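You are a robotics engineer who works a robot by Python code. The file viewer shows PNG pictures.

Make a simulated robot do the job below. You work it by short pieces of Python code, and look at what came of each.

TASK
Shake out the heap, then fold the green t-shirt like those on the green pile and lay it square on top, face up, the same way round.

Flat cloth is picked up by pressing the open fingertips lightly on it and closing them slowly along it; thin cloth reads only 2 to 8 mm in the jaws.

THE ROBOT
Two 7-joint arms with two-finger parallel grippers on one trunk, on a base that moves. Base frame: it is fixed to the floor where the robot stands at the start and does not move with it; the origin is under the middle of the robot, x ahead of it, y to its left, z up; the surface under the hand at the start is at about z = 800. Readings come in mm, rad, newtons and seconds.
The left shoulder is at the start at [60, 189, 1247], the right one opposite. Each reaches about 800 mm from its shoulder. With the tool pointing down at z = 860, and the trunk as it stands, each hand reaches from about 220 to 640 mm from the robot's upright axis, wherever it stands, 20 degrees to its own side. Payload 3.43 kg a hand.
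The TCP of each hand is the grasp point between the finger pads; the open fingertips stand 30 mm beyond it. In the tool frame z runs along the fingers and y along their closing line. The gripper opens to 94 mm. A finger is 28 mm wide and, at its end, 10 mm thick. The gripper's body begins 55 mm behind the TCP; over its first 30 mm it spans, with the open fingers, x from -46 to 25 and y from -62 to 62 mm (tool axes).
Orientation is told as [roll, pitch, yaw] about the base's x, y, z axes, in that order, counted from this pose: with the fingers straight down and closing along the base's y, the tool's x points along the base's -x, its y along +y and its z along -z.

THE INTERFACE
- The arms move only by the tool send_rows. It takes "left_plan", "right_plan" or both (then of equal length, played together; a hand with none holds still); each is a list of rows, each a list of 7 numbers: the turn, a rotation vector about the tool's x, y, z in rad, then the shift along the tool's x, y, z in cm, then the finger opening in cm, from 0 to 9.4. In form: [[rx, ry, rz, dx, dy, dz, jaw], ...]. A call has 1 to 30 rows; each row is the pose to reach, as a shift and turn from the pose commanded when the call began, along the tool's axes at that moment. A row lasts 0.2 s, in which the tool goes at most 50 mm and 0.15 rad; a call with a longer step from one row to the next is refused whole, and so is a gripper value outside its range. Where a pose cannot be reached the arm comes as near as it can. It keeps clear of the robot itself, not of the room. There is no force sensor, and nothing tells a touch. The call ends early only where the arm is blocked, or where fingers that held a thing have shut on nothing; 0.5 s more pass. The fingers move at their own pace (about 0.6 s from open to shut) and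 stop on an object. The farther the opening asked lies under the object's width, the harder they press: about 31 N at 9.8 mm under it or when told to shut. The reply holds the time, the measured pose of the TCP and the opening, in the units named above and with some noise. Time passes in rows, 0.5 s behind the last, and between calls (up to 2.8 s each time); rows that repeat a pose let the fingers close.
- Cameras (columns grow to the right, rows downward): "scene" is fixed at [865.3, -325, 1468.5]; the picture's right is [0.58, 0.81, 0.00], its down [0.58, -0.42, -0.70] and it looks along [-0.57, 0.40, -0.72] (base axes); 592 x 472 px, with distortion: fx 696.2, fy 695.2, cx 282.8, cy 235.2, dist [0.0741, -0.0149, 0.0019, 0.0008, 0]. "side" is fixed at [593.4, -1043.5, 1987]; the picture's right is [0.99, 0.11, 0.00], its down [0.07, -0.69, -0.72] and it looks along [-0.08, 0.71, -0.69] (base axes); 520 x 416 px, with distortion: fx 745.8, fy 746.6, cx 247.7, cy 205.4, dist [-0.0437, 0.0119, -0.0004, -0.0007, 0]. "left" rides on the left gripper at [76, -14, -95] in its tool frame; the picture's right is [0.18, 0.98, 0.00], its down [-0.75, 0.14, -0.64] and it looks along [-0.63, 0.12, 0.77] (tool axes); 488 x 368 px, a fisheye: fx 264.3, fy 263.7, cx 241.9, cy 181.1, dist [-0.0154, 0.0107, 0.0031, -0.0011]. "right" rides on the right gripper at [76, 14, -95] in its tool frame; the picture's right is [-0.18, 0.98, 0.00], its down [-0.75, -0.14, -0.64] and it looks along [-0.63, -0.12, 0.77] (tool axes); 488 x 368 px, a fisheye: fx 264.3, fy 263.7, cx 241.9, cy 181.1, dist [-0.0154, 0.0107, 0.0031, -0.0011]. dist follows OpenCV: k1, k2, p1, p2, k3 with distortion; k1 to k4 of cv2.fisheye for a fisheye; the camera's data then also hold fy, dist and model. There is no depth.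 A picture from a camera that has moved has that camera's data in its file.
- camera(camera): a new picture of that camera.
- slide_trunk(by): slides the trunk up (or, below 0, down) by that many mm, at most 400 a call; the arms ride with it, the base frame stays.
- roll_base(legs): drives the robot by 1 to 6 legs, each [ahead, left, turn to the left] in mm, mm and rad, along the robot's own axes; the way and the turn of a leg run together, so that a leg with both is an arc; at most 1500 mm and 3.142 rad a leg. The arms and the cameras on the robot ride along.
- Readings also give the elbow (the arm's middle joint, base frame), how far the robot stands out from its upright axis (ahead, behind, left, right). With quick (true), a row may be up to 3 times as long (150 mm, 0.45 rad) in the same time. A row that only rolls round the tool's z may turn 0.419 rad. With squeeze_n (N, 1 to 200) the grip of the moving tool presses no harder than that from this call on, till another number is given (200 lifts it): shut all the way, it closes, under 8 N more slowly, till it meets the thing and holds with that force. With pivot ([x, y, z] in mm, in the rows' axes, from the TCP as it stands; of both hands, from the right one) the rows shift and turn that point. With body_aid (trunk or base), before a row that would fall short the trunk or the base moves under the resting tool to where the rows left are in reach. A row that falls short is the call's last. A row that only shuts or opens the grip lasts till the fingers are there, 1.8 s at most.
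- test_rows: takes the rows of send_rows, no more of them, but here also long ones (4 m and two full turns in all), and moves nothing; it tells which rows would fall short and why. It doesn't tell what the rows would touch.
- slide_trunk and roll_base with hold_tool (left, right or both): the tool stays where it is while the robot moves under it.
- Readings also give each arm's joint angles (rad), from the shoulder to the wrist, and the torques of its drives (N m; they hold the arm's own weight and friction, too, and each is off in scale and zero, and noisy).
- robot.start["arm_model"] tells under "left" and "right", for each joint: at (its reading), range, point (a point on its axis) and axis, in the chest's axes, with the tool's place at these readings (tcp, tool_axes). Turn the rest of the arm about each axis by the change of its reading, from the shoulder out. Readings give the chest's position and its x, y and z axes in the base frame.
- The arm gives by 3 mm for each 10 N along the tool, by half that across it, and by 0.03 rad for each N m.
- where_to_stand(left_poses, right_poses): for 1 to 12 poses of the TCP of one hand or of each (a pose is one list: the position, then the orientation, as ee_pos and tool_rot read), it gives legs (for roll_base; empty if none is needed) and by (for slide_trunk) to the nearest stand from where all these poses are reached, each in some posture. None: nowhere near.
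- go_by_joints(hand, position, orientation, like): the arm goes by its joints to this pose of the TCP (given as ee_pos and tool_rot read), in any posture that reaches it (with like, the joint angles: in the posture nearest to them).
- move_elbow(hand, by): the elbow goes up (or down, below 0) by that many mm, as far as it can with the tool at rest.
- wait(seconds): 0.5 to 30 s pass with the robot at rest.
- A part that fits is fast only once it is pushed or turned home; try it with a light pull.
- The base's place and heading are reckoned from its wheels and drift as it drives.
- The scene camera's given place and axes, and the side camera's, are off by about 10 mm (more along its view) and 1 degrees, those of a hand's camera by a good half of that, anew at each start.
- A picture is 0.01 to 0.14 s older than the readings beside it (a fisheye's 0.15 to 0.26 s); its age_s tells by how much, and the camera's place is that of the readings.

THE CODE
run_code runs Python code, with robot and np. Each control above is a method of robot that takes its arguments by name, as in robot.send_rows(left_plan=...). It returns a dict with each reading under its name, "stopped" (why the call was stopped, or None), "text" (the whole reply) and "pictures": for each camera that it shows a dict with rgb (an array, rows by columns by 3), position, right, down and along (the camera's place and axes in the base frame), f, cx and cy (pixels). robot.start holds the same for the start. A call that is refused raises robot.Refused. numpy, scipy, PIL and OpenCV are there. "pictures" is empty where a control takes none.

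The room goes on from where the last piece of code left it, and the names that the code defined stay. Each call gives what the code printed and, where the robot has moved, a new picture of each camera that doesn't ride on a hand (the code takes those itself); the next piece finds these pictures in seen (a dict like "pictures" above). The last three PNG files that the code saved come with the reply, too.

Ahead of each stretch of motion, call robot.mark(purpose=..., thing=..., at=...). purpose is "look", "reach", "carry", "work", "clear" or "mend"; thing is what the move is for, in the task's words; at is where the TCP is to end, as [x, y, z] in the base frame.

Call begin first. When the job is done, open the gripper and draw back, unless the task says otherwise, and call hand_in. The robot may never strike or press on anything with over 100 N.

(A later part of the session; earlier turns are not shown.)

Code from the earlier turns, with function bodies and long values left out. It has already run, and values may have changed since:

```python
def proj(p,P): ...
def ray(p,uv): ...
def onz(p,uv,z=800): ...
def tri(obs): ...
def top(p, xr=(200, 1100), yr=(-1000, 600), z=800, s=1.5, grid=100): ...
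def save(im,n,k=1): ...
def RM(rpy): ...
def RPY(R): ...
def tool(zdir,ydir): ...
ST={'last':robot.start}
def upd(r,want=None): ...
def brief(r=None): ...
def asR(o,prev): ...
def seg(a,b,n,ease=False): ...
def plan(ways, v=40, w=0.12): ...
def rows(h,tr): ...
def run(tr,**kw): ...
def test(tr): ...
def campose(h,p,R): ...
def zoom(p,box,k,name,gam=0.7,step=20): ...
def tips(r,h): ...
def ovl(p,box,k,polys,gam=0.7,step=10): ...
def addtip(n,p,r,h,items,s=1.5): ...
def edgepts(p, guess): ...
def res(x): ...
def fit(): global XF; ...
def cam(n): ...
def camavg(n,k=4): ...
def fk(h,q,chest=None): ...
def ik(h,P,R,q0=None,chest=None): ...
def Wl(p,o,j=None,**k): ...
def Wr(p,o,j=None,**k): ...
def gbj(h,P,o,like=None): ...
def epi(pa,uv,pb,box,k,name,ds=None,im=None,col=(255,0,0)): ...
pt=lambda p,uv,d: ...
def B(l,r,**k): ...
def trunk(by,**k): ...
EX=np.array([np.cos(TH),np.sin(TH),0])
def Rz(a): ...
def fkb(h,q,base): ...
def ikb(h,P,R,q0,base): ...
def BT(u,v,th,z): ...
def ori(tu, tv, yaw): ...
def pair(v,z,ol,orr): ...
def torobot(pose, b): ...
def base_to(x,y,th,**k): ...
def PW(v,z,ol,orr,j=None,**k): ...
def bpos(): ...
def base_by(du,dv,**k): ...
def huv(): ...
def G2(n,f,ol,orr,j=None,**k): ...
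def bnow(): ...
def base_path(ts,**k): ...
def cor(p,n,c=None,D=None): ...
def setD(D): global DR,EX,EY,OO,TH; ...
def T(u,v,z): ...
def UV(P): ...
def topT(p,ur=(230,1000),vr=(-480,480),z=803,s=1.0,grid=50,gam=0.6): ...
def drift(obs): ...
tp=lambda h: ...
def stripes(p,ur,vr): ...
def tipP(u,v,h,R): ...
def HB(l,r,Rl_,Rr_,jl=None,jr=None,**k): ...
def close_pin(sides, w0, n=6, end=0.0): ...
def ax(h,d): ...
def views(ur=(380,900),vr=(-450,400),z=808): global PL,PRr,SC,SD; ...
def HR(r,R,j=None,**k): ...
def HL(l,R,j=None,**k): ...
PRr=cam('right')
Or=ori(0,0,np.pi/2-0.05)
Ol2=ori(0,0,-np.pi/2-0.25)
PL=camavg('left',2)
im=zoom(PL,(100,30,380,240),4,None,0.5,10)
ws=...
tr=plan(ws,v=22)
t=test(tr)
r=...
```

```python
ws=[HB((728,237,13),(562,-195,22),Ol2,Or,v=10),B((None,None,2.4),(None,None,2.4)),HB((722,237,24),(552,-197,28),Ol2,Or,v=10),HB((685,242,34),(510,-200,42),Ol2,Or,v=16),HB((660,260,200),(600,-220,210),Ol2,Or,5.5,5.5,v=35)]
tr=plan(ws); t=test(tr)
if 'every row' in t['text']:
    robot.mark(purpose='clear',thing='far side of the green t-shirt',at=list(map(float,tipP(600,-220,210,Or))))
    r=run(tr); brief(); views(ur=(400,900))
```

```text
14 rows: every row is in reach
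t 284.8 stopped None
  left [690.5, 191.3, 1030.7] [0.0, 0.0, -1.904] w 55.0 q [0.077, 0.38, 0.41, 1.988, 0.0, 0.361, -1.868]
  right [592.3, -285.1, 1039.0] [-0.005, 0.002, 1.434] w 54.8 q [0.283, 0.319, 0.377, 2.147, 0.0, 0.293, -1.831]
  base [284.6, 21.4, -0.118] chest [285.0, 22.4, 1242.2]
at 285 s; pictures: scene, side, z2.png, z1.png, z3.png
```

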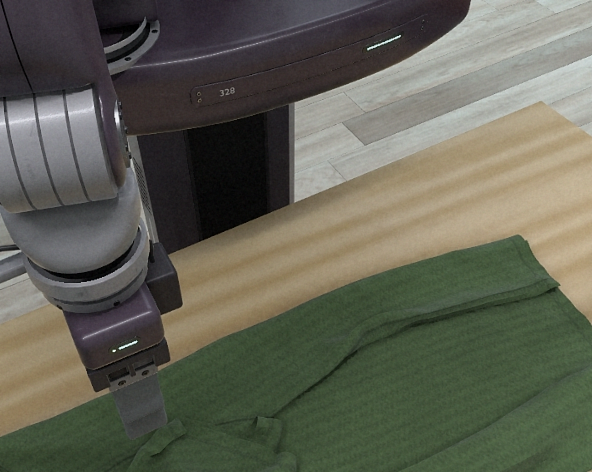

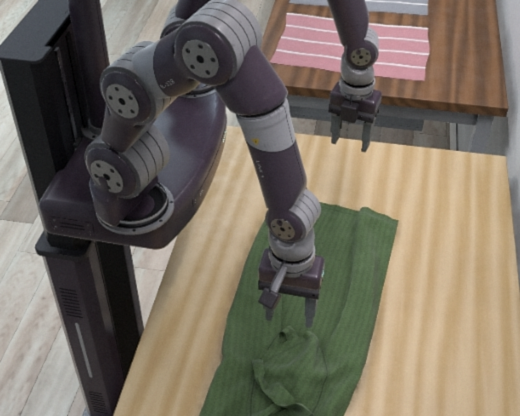

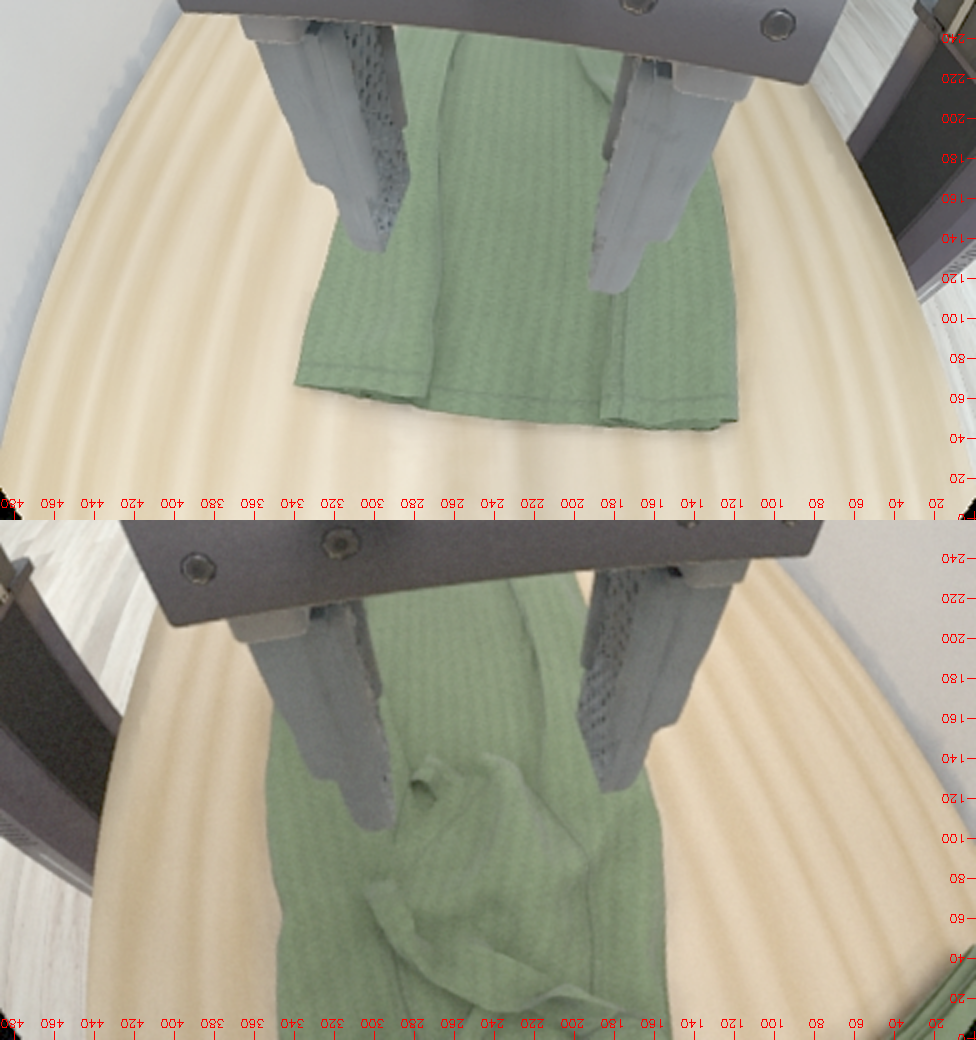

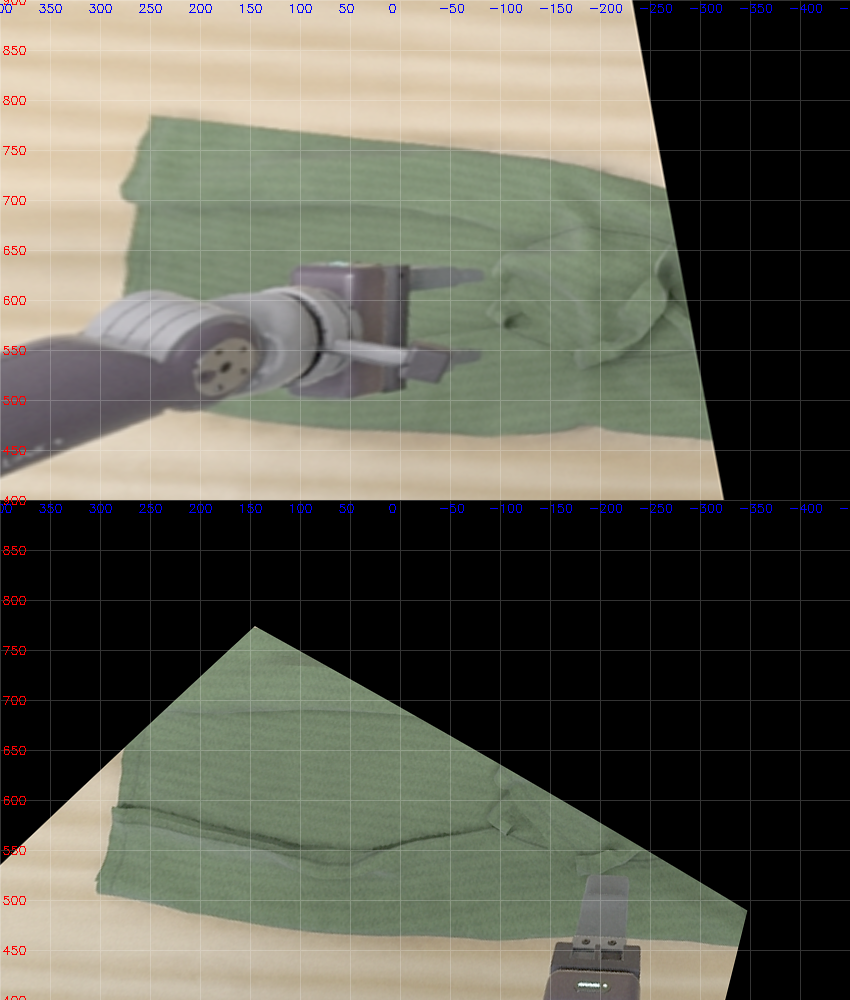

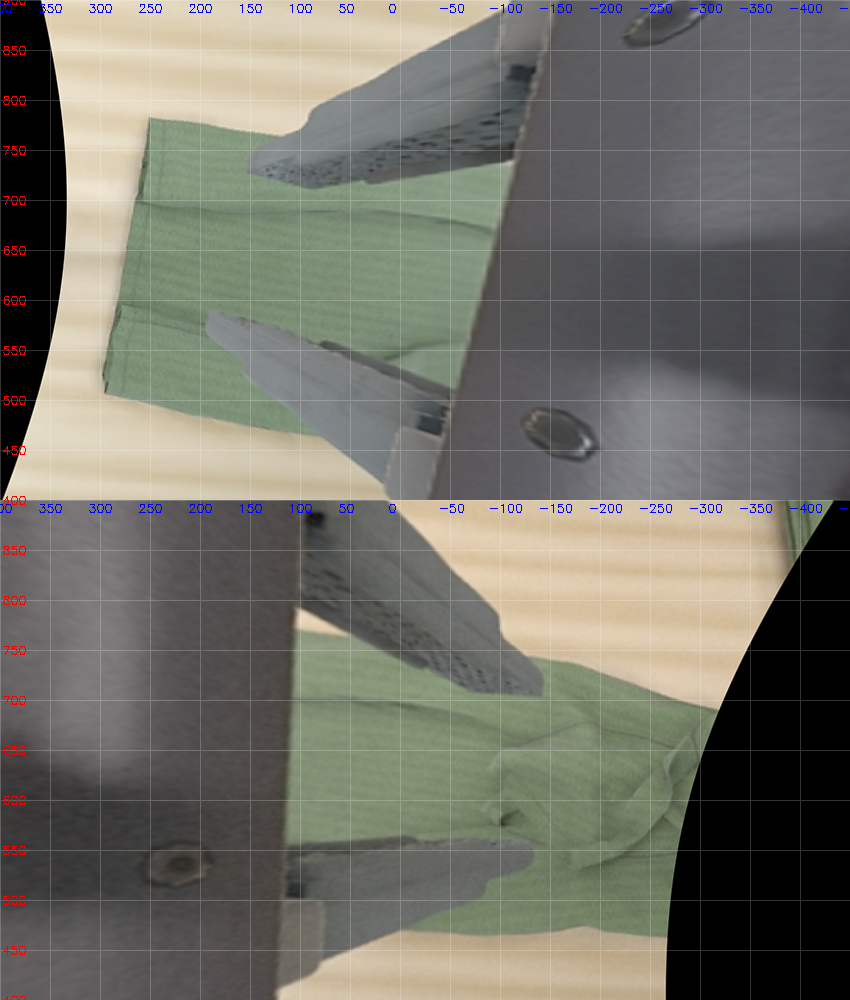

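```python
O0=ori(0,0,0)
for ub,vb,thd in((200,-110,-30),(200,-60,-35),(190,250,-30)):
    b=BT(ub,vb,np.radians(thd),1247)
    for v,h in((-320,0),(-320,150),(-100,250),(-30,0),(100,200),(270,10)):
        if -330<v-vb<60:
            print((ub,vb,thd),v,h,ikb('left',tipP(690+0.1*(v+320),v,h,O0),O0,[0,1,0.4,1.2,0,0.5,0.5],b),ikb('right',tipP(480+0.1*(v+320),v,h,O0),O0,[-0.4,0.6,0.8,1.5,0,0.2,0],b))
```

```text
(200, -110, -30) -320 0 (array([-0.26,  1.32,  0.31,  0.95,  0.  ,  0.57,  0.79]), 0.0, 0.0, 529) (array([-0.47,  0.82,  0.87,  1.39,  0.01,  0.07, -0.06]), 0.0, 0.0, 386)
(200, -110, -30) -320 150 (array([-0.26,  0.89,  0.33,  1.22,  0.  ,  0.7 ,  0.79]), 0.0, 0.0, 489) (array([-0.47,  0.34,  0.78,  1.73,  0.  ,  0.29, -0.05]), 0.0, 0.0, 328)
(200, -110, -30) -100 250 (array([ 0.2 ,  0.39,  0.4 ,  1.72, -0.  ,  0.64,  0.33]), 0.0, 0.0, 387) (array([-1.06,  0.33,  0.57,  1.53,  0.  ,  0.71,  0.53]), 0.0, 0.0, 401)
(200, -60, -35) -320 0 (array([-0.24,  1.4 ,  0.23,  0.85,  0.  ,  0.65,  0.85]), 0.0, 0.0, 547) (array([-0.41,  0.87,  0.81,  1.33,  0.  ,  0.14, -0.21]), 0.0, 0.0, 406)
(200, -60, -35) -320 150 (array([-0.24,  0.96,  0.28,  1.13,  0.  ,  0.77,  0.85]), 0.0, 0.0, 508) (array([-0.41,  0.4 ,  0.75,  1.64,  0.  ,  0.35, -0.21]), 0.0, 0.0, 351)
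(200, -60, -35) -100 250 (array([ 0.19,  0.4 ,  0.39,  1.71, -0.  ,  0.64,  0.42]), 0.0, 0.0, 390) (array([-1.  ,  0.3 ,  0.58,  1.57,  0.  ,  0.69,  0.39]), 0.0, 0.0, 392)
(200, -60, -35) -30 0 (array([ 0.37,  0.99,  0.6 ,  1.37, -0.  ,  0.18,  0.25]), 0.0, 0.0, 428) (array([-1.15,  1.08,  0.59,  1.09,  0.  ,  0.39,  0.54]), 0.0, 0.0, 478)
(190, 250, -30) -30 0 (array([-0.3 ,  1.83, -0.21,  0.58,  0.  ,  0.93,  0.82]), 7.6, 0.022, 589) (array([-0.29,  0.92,  0.75,  1.26,  0.  ,  0.21, -0.24]), 0.0, 0.0, 427)
(190, 250, -30) 100 200 (array([-0.1 ,  0.79,  0.3 ,  1.26,  0.  ,  0.79,  0.62]), 0.0, 0.0, 486) (array([-0.64,  0.36,  0.65,  1.59,  0.  ,  0.53,  0.12]), 0.0, 0.0, 376)
(190, 250, -30) 270 10 (array([ 0.26,  1.09,  0.48,  1.21, -0.  ,  0.36,  0.27]), 0.0, 0.0, 472) (array([-1.02,  1.1 ,  0.55,  1.05,  0.  ,  0.45,  0.5 ]), 0.0, 0.0, 489)
at 285 s; pictures: none, as the robot has not moved
```

```python
robot.mark(purpose='reach',thing='shoulders of the green t-shirt',at=list(map(float,tipP(680,-320,120,O0))))
r=base_to(*BT(195,-170,np.radians(-15),0)[:3]); huv()
if not r['stopped']:
    tr=plan([HB((640,-300,150),(440,-310,150),O0,O0,5.0,5.0)],v=40,w=0.14); t=test(tr)
    if 'every row' in t['text']:
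        r=run(tr); brief(); views(ur=(380,1050),vr=(-780,100))
```

```text
L [ 621.  -66. 1012.] R [ 452. -522. 1020.] base [ 193.85 -166.9    -0.27] w 55.0 54.8
15 rows: every row is in reach
t 290.5 stopped None
  left [624.2, -364.8, 980.2] [0.004, 0.003, -0.086] w 51.8 q [-0.454, 0.848, 0.188, 1.532, -0.002, 0.576, 0.719]
  right [424.2, -357.6, 980.5] [0.002, 0.003, -0.08] w 51.8 q [-0.511, 0.314, 0.628, 2.155, 0.024, 0.045, 0.215]
  base [190.3, -195.5, -0.349] chest [191.9, -198.8, 1238.4]
at 290 s; pictures: scene, side, z2.png, z1.png, z3.png
```

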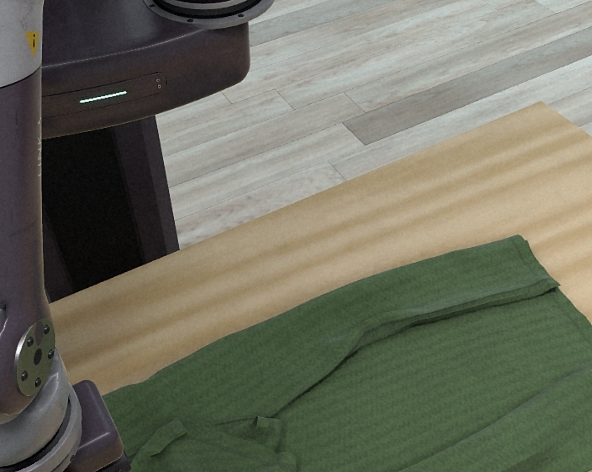

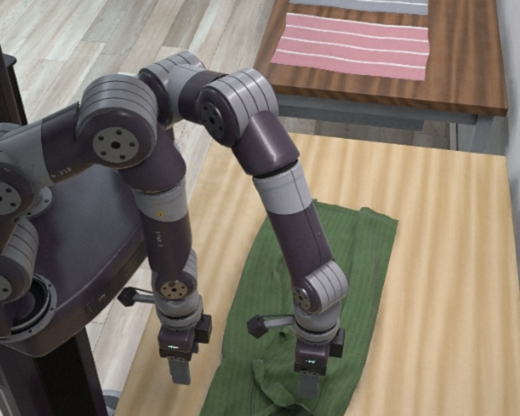

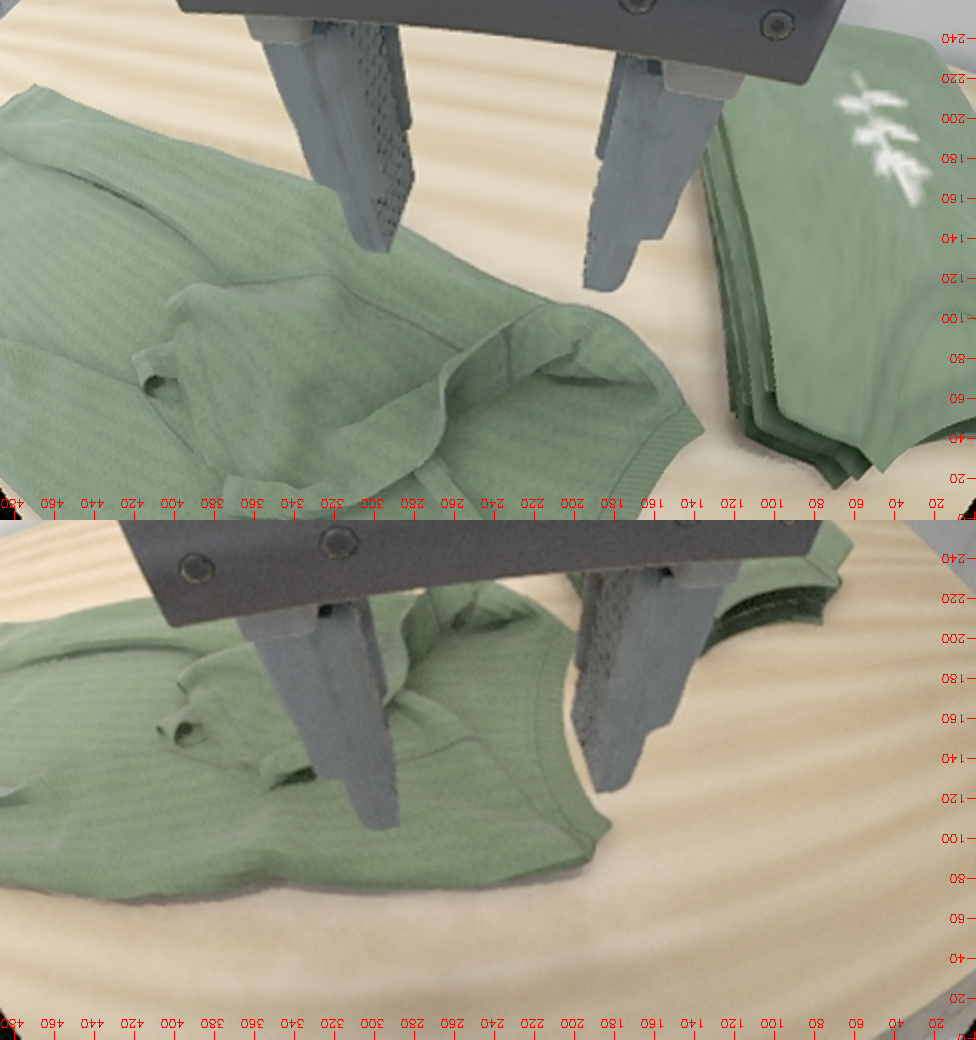

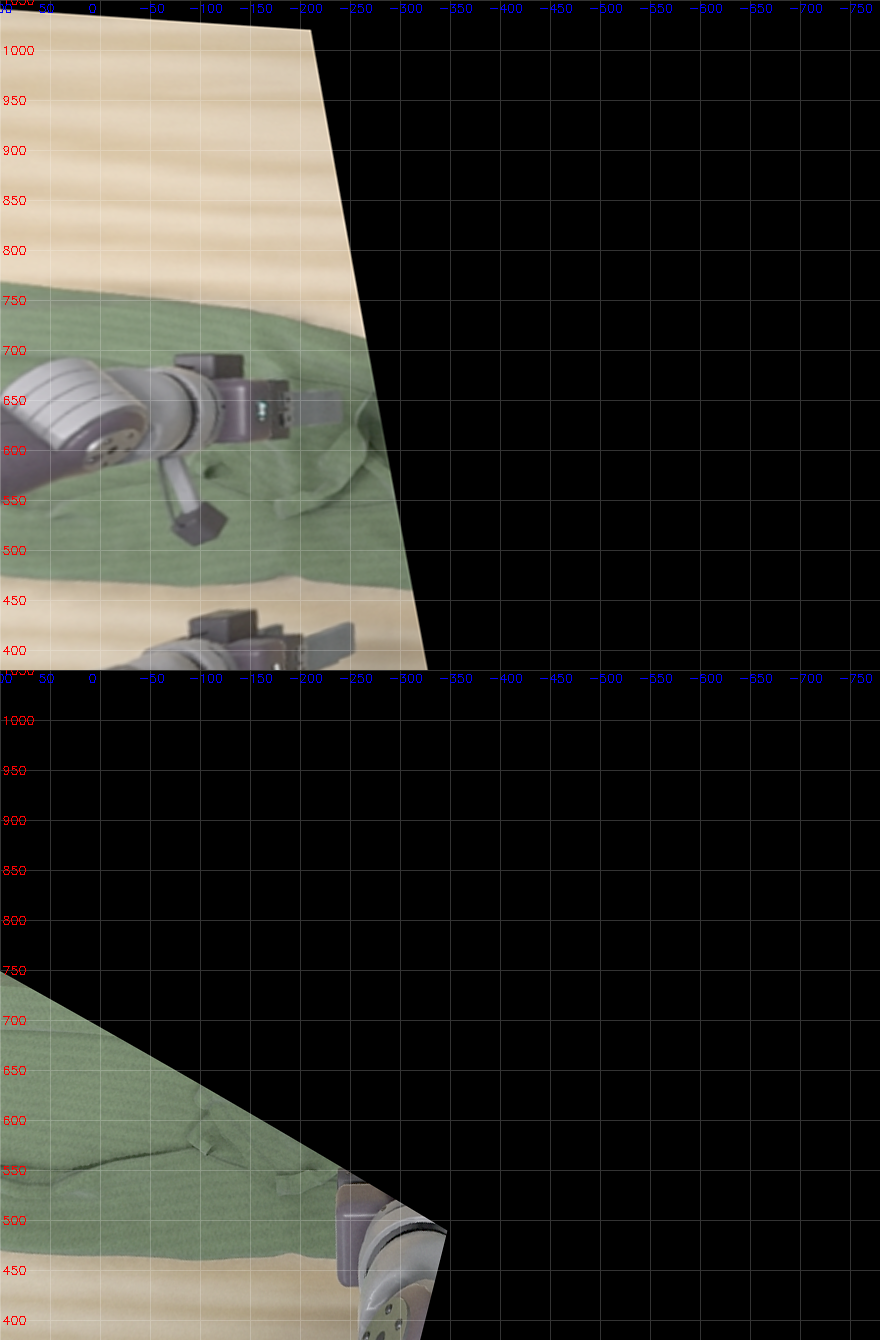

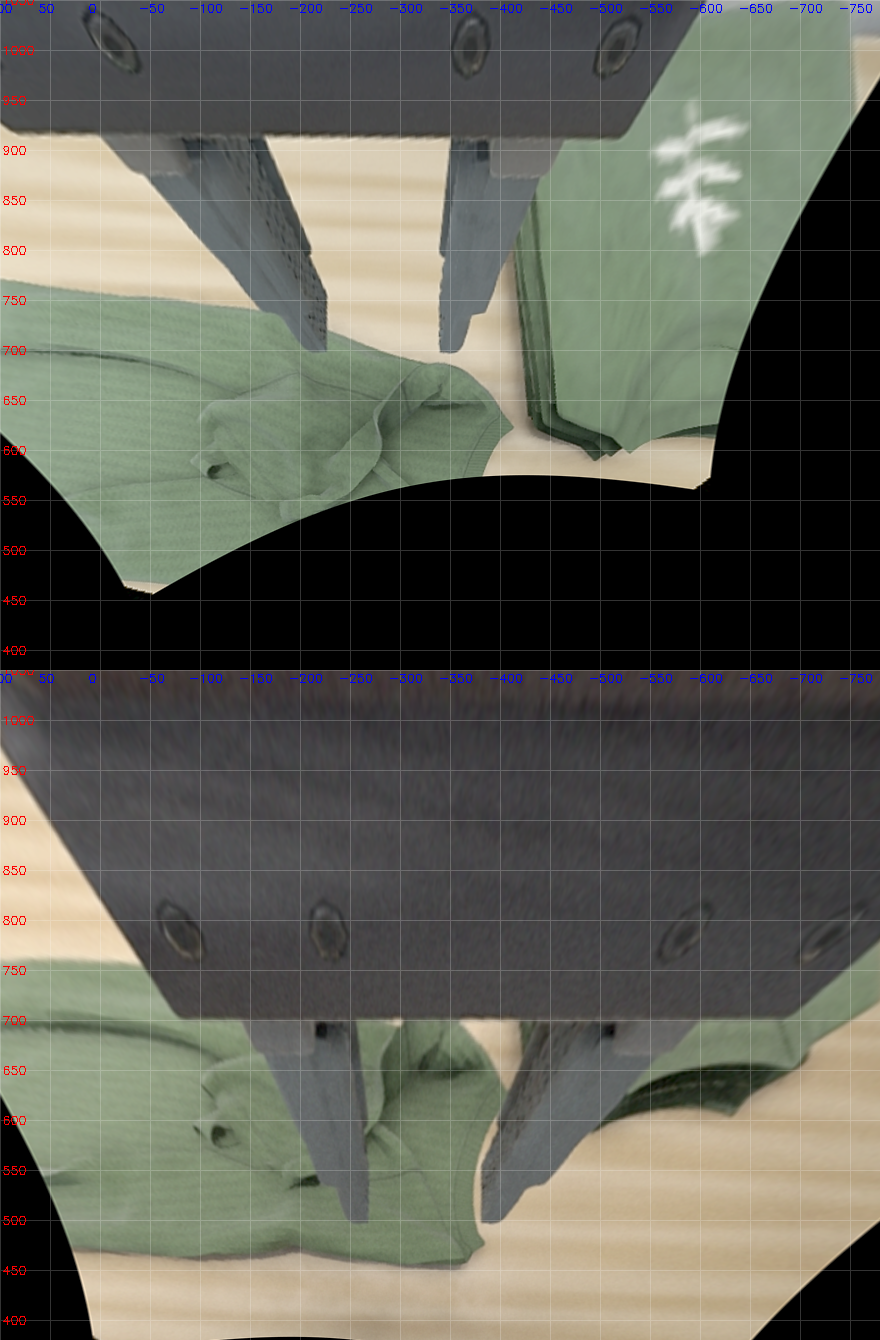

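```python
PLpile=PL; PRpile=PRr
robot.mark(purpose='mend',thing='near shoulder flap of the green t-shirt',at=list(map(float,tipP(524,-331,9,O0))))
tr=plan([HB((735,-320,140),(522,-331,45),O0,O0,5.0,3.8)],v=30); t=test(tr)
if 'every row' in t['text']:
    r=run(tr); brief()
    PRr=camavg('right',5); PL=camavg('left',2); SD=camavg('side',2)
    save(np.rot90(zoom(PRr,(90,0,400,240),4,None,0.5,10),2).copy(),'z1')
    save(topT(PRr,ur=(420,720),vr=(-450,-200),z=808,s=0.4,grid=25),'z2')
    save(ovl(SD,(230,370,290,416),10,tips(ST['last'],'right')),'z3')
```

```text
5 rows: every row is in reach
t 292.6 stopped None
  left [717.3, -392.3, 969.1] [0.0, -0.002, -0.087] w 51.8 q [-0.365, 1.196, -0.017, 1.11, -0.002, 0.85, 0.63]
  right [504.1, -385.2, 875.5] [-0.005, -0.002, -0.085] w 37.8 q [-0.391, 0.705, 0.73, 1.63, -0.089, 0.075, 0.215]
  base [190.3, -195.5, -0.349] chest [192.8, -199.2, 1239.8]
at 293 s; pictures: scene, side, z1.png, z2.png, z3.png
```

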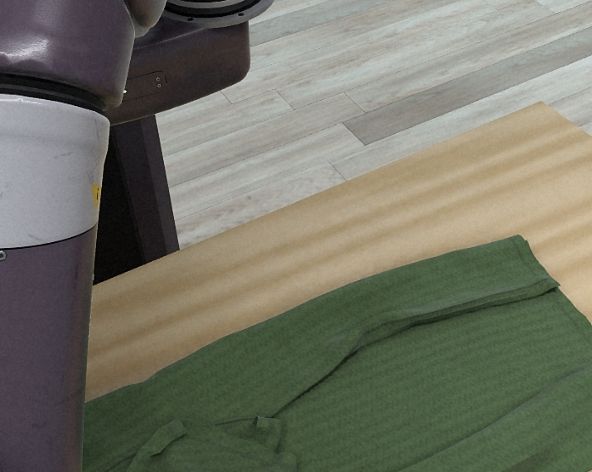

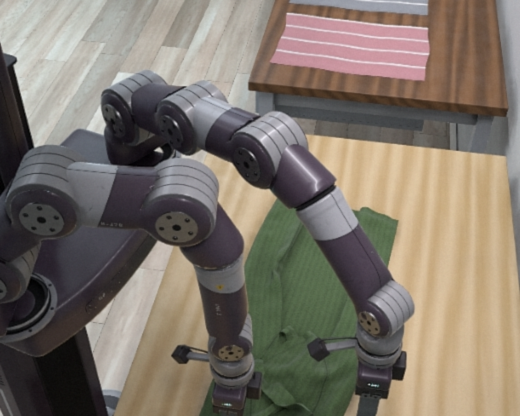

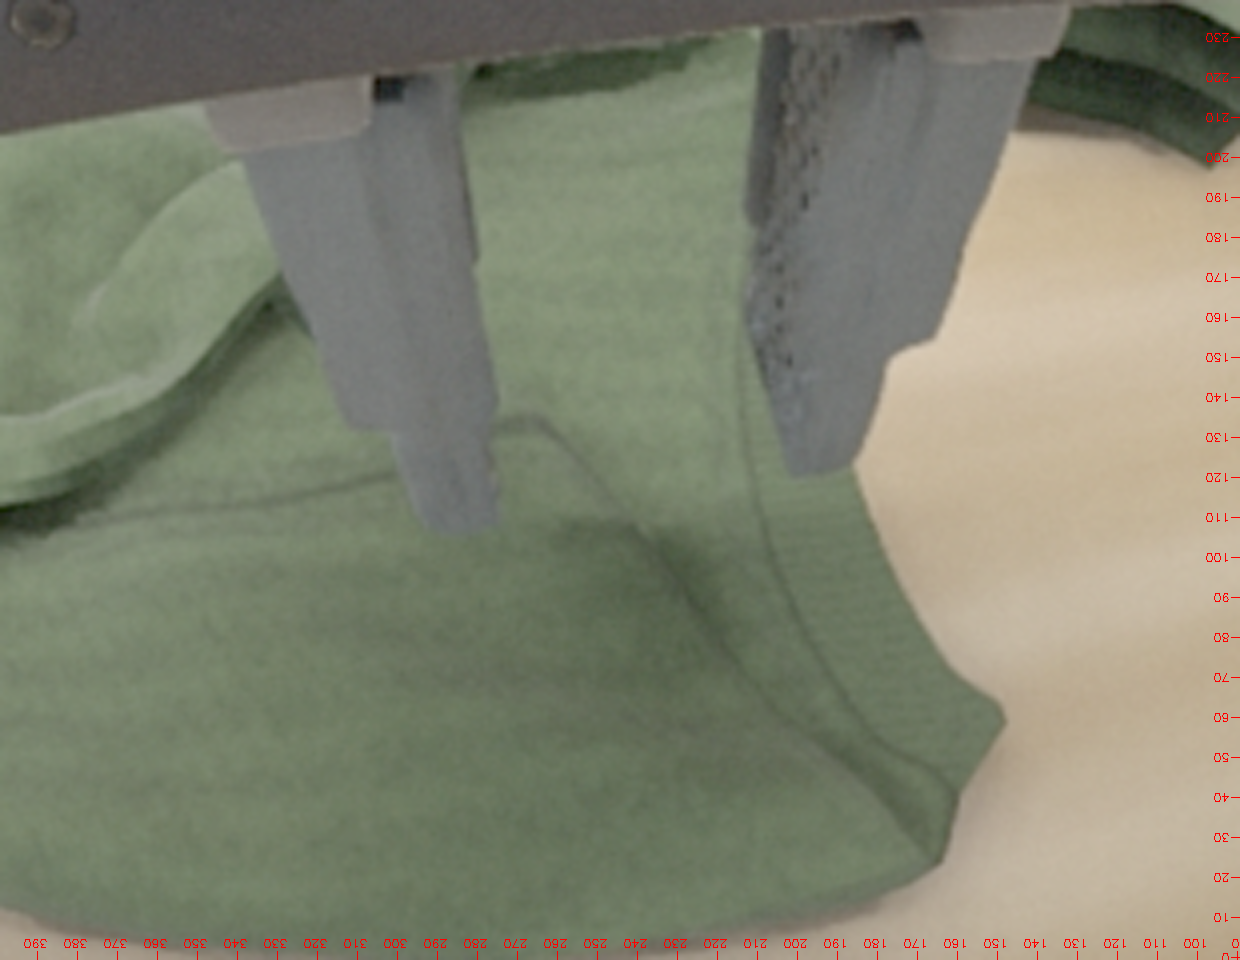

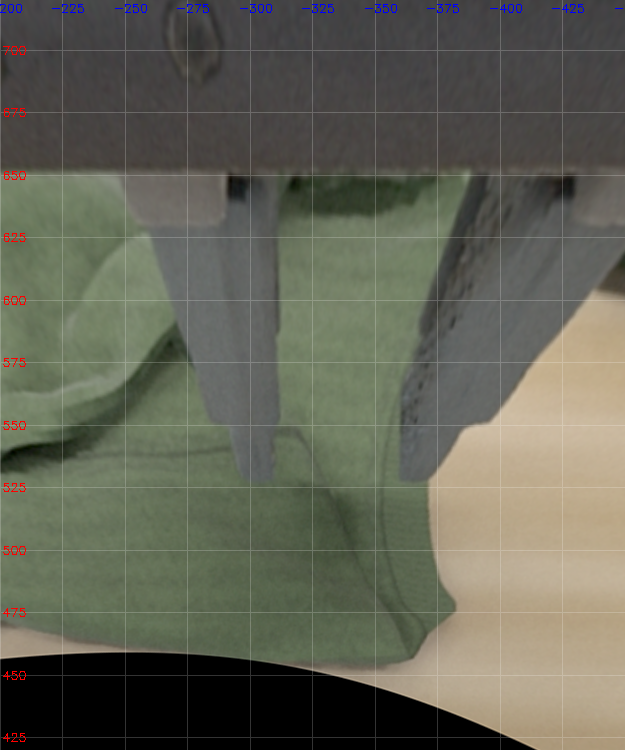

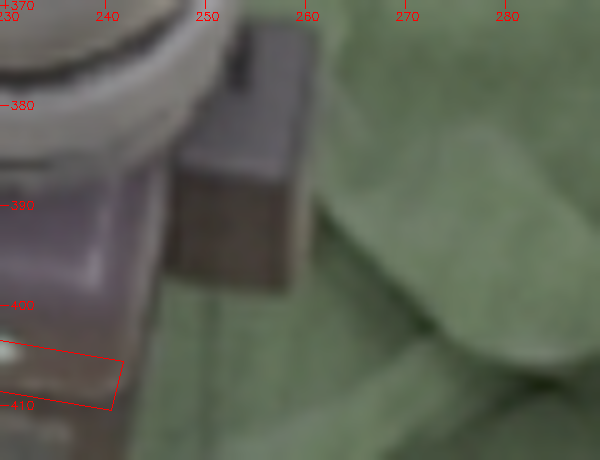

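```python
save(zoom(PRpile,(165,80,305,170),8,None,0.5,10),'z1')
for nm,a,b in (('shoulder',(263,133),(252,151)),('neck',(148,59),(182.5,108)),('corner',(164,24),(191,90))):
    X,e=tri([(PRr,a),(PRpile,b)]); print(nm,UV(X).round(1),e)
X,e=tri([(PRr,(97,197)),(PLpile,(69,15))]); print('pile neck bottom',UV(X).round(1),e)
```

```text
shoulder [ 538.3 -317.1  824.1] [2.5, 2.5]
neck [ 475.3 -380.8  813. ] [0.8, 0.8]
corner [ 456.9 -365.1  812.8] [1.4, 1.4]
pile neck bottom [ 591.7 -499.5  798.5] [2.5, 2.5]
at 293 s; pictures: z1.png
```

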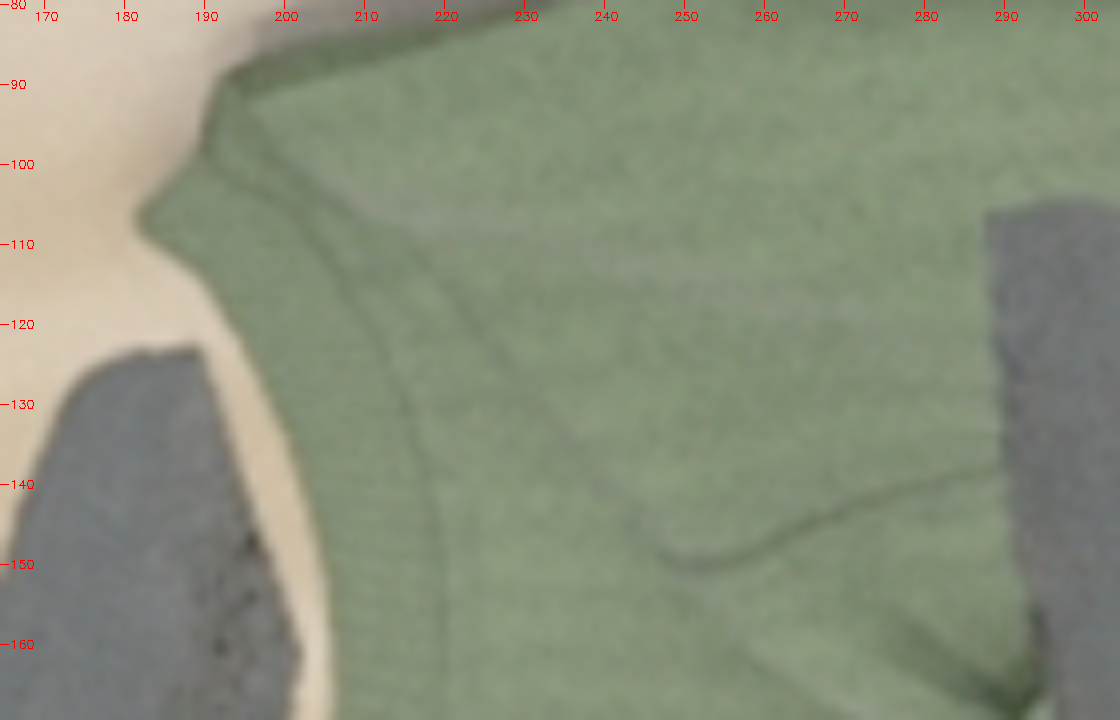

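```python
r=run(plan([HR((520,-306,9),O0,4.0,v=12),Wr(None,None,3.0),Wr(None,None,2.0),Wr(None,None,1.0),Wr(None,None,0.0),Wr(None,None,0.0),HR((512,-307,30),O0,v=11)])); brief()
PRr=camavg('right',3); PL=camavg('left',2)
save(np.rot90(zoom(PRr,(90,0,400,240),3,None,0.5,10),2).copy(),'z1')
```

```text
t 296.8 stopped None
  left [717.6, -392.2, 969.0] [0.0, -0.002, -0.087] w 51.8 q [-0.365, 1.197, -0.017, 1.108, -0.002, 0.852, 0.63]
  right [495.8, -360.4, 860.4] [0.002, -0.002, -0.086] w 0.0 q [-0.466, 0.75, 0.733, 1.621, -0.012, 0.031, 0.213]
  base [190.3, -195.5, -0.349] chest [192.8, -199.1, 1239.8]
at 297 s; pictures: scene, side, z1.png
```

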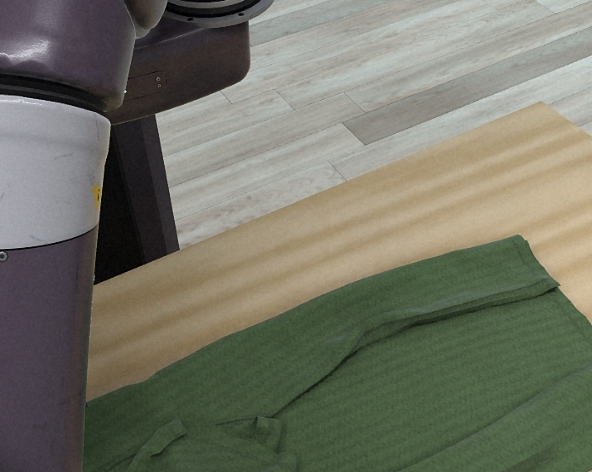

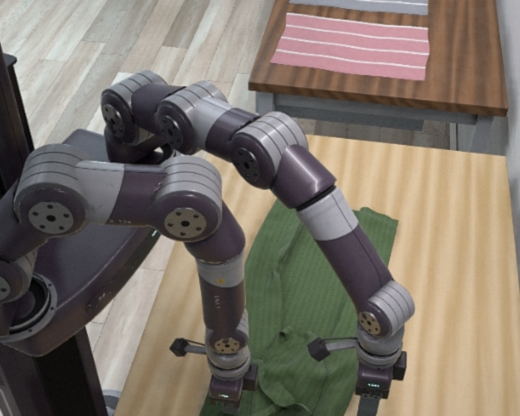

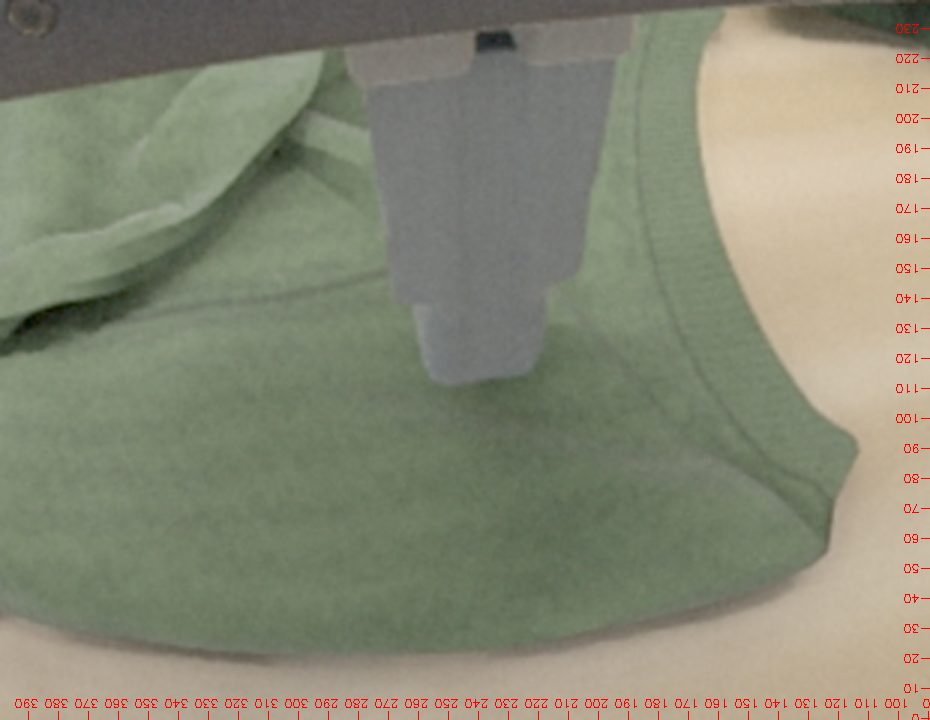

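```python
r=run(plan([HR((520,-306,22),O0,4.0,n=2),HR((520,-306,4.5),O0,4.0,v=9),Wr(None,None,3.0),Wr(None,None,2.0),Wr(None,None,1.0),Wr(None,None,0.0),Wr(None,None,0.0)])); print(r['right_ee_pos'],r['right_width'])
if r['right_width']>1: r=run(plan([HR((512,-307,26),O0,v=11)]))
brief()
PRr=camavg('right',3); PL=camavg('left',2)
save(np.rot90(zoom(PRr,(90,0,400,240),3,None,0.5,10),2).copy(),'z1')
```

```text
[504.3, -359.9, 835.1] 0.1
t 304.5 stopped None
  left [717.7, -392.3, 968.9] [0.0, -0.002, -0.087] w 51.8 q [-0.365, 1.196, -0.017, 1.108, -0.002, 0.852, 0.63]
  right [504.3, -359.9, 835.1] [0.002, -0.002, -0.086] w 0.1 q [-0.464, 0.85, 0.721, 1.536, -0.009, 0.03, 0.209]
  base [190.3, -195.5, -0.349] chest [193.0, -199.1, 1239.8]
at 305 s; pictures: scene, side, z1.png
```

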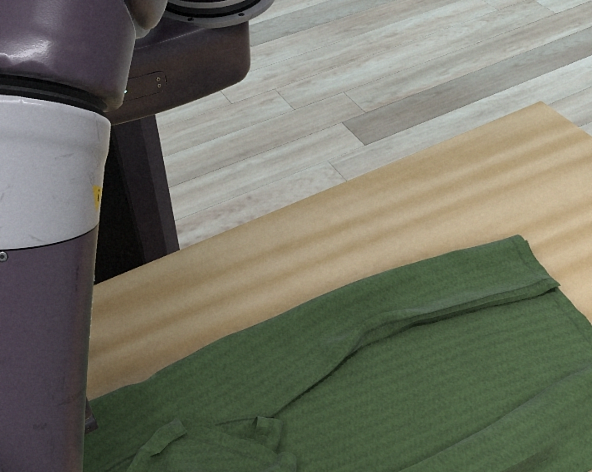

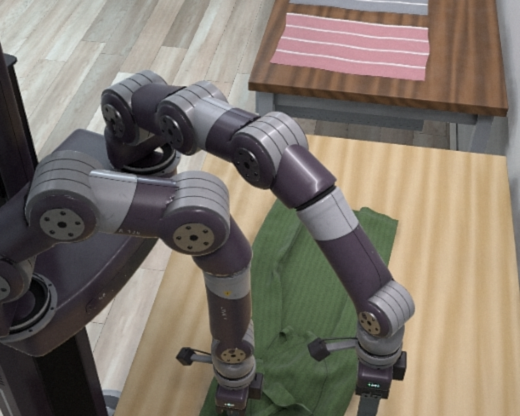

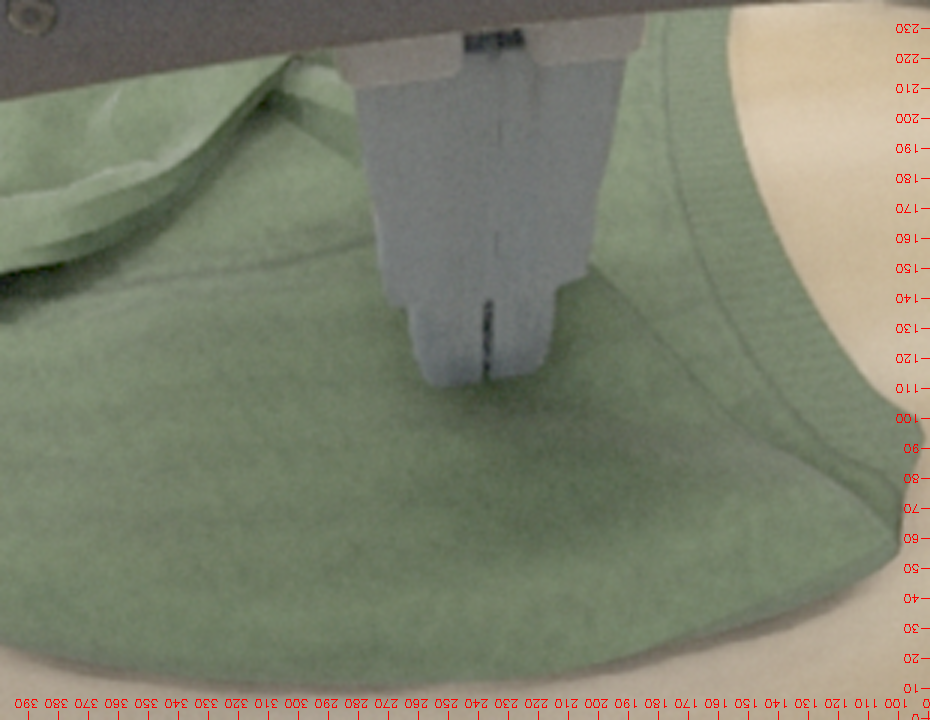

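```python
r=run(plan([HR((520,-306,7),O0,4.0,n=2),HR((520,-306,1),O0,4.0,v=4)])); print(r['right_ee_pos'],r['right_joint torques'])
P_a=cam('right')
r=run(plan([Wr(None,None,3.2),Wr(None,None,2.4),Wr(None,None,1.6),Wr(None,None,0.9),Wr(None,None,0.0),Wr(None,None,0.0)])); print(r['right_ee_pos'],r['right_width'])
if r['right_width']>1: r=run(plan([HR((512,-307,24),O0,v=11)]))
brief()
PRr=camavg('right',3); PL=camavg('left',2)
save(np.vstack([np.rot90(zoom(P_a,(90,40,400,200),3,None,0.5,10),2),np.rot90(zoom(PRr,(90,0,400,240),3,None,0.5,10),2)]).copy(),'z1')
```

```text
[504.2, -360.3, 832.1] [0.51, -11.61, -6.58, -1.69, 0.11, -0.09, -0.02]
[504.3, -359.8, 832.0] 2.6
t 313.7 stopped None
  left [717.7, -392.1, 969.0] [0.0, -0.002, -0.087] w 51.8 q [-0.365, 1.197, -0.017, 1.108, -0.002, 0.852, 0.63]
  right [496.0, -359.9, 853.7] [0.002, 0.0, -0.084] w 2.5 q [-0.466, 0.771, 0.737, 1.602, 0.044, 0.028, 0.155]
  base [190.3, -195.5, -0.349] chest [192.8, -199.0, 1239.8]
at 314 s; pictures: scene, side, z1.png
```

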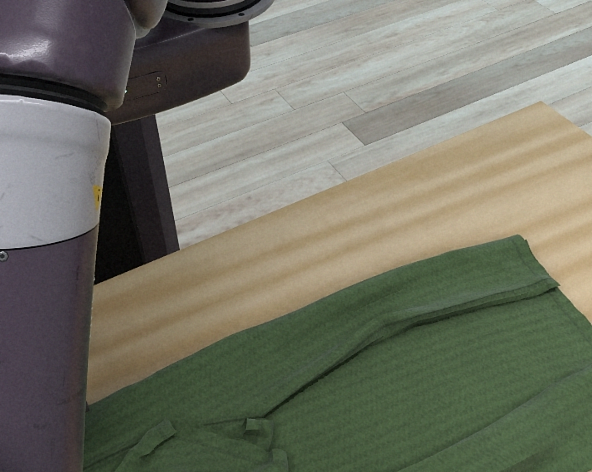

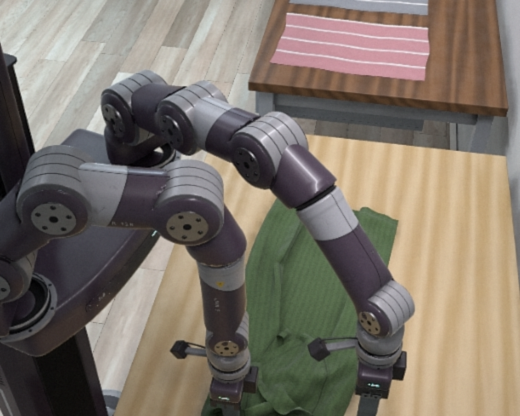

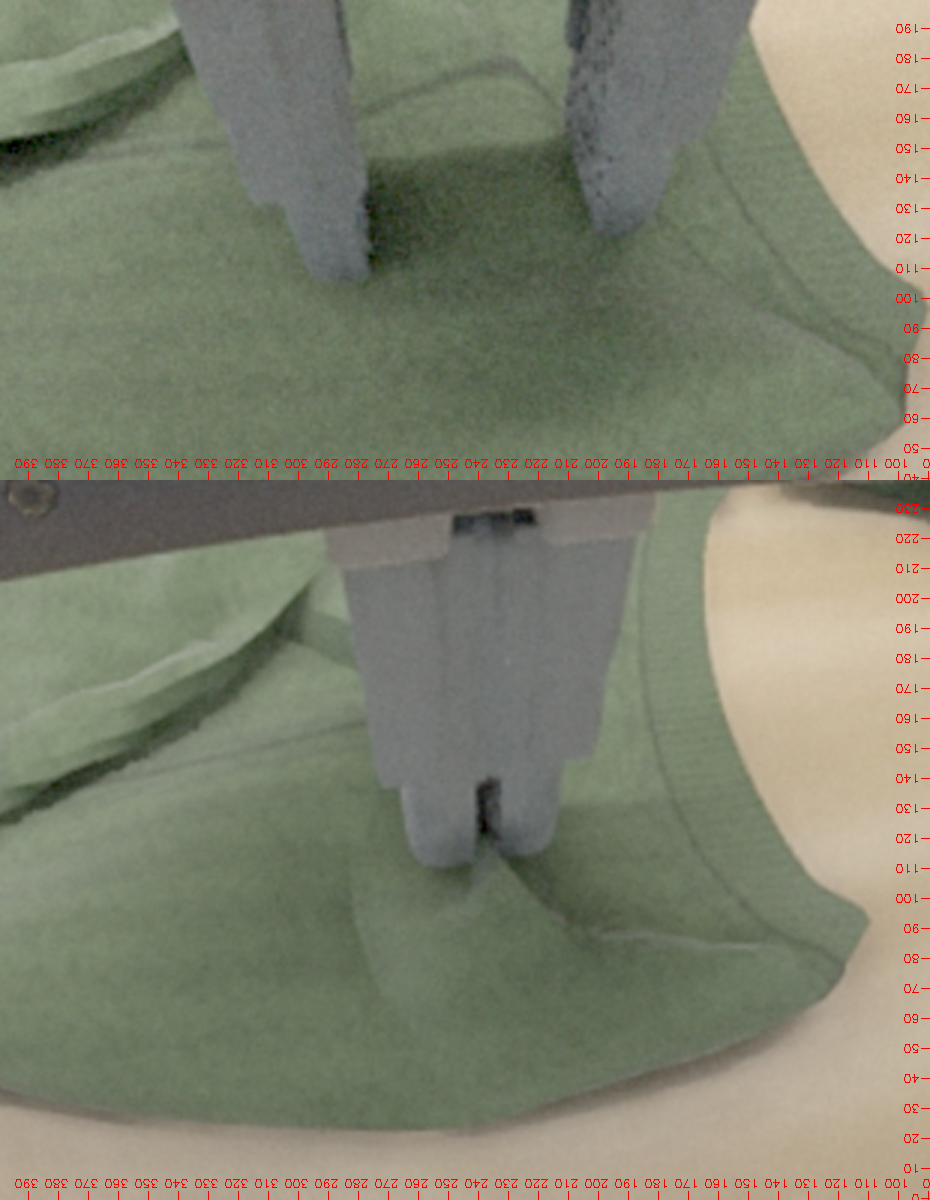

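```python
ws=[HR((485,-302,42),O0,v=14),HR((452,-298,36),O0,v=14),HR((450,-297,9),O0,v=12),Wr(None,None,2.2),HR((450,-300,30),O0,v=14),HB((690,-325,110),(440,-320,110),O0,O0,5.0,5.0,v=30)]
tr=plan(ws); t=test(tr)
if 'every row' in t['text']:
    r=run(tr); brief(); views(ur=(380,800),vr=(-500,100),z=804)
```

```text
15 rows: every row is in reach
t 318.0 stopped None
  left [671.2, -393.2, 939.4] [0.0, -0.002, -0.087] w 51.8 q [-0.426, 1.108, 0.124, 1.225, -0.002, 0.681, 0.689]
  right [423.4, -367.4, 939.9] [0.0, 0.002, -0.085] w 50.2 q [-0.473, 0.454, 0.7, 2.066, 0.017, -0.079, 0.19]
  base [190.3, -195.5, -0.349] chest [192.2, -198.9, 1242.6]
at 318 s; pictures: scene, side, z2.png, z1.png, z3.png
```

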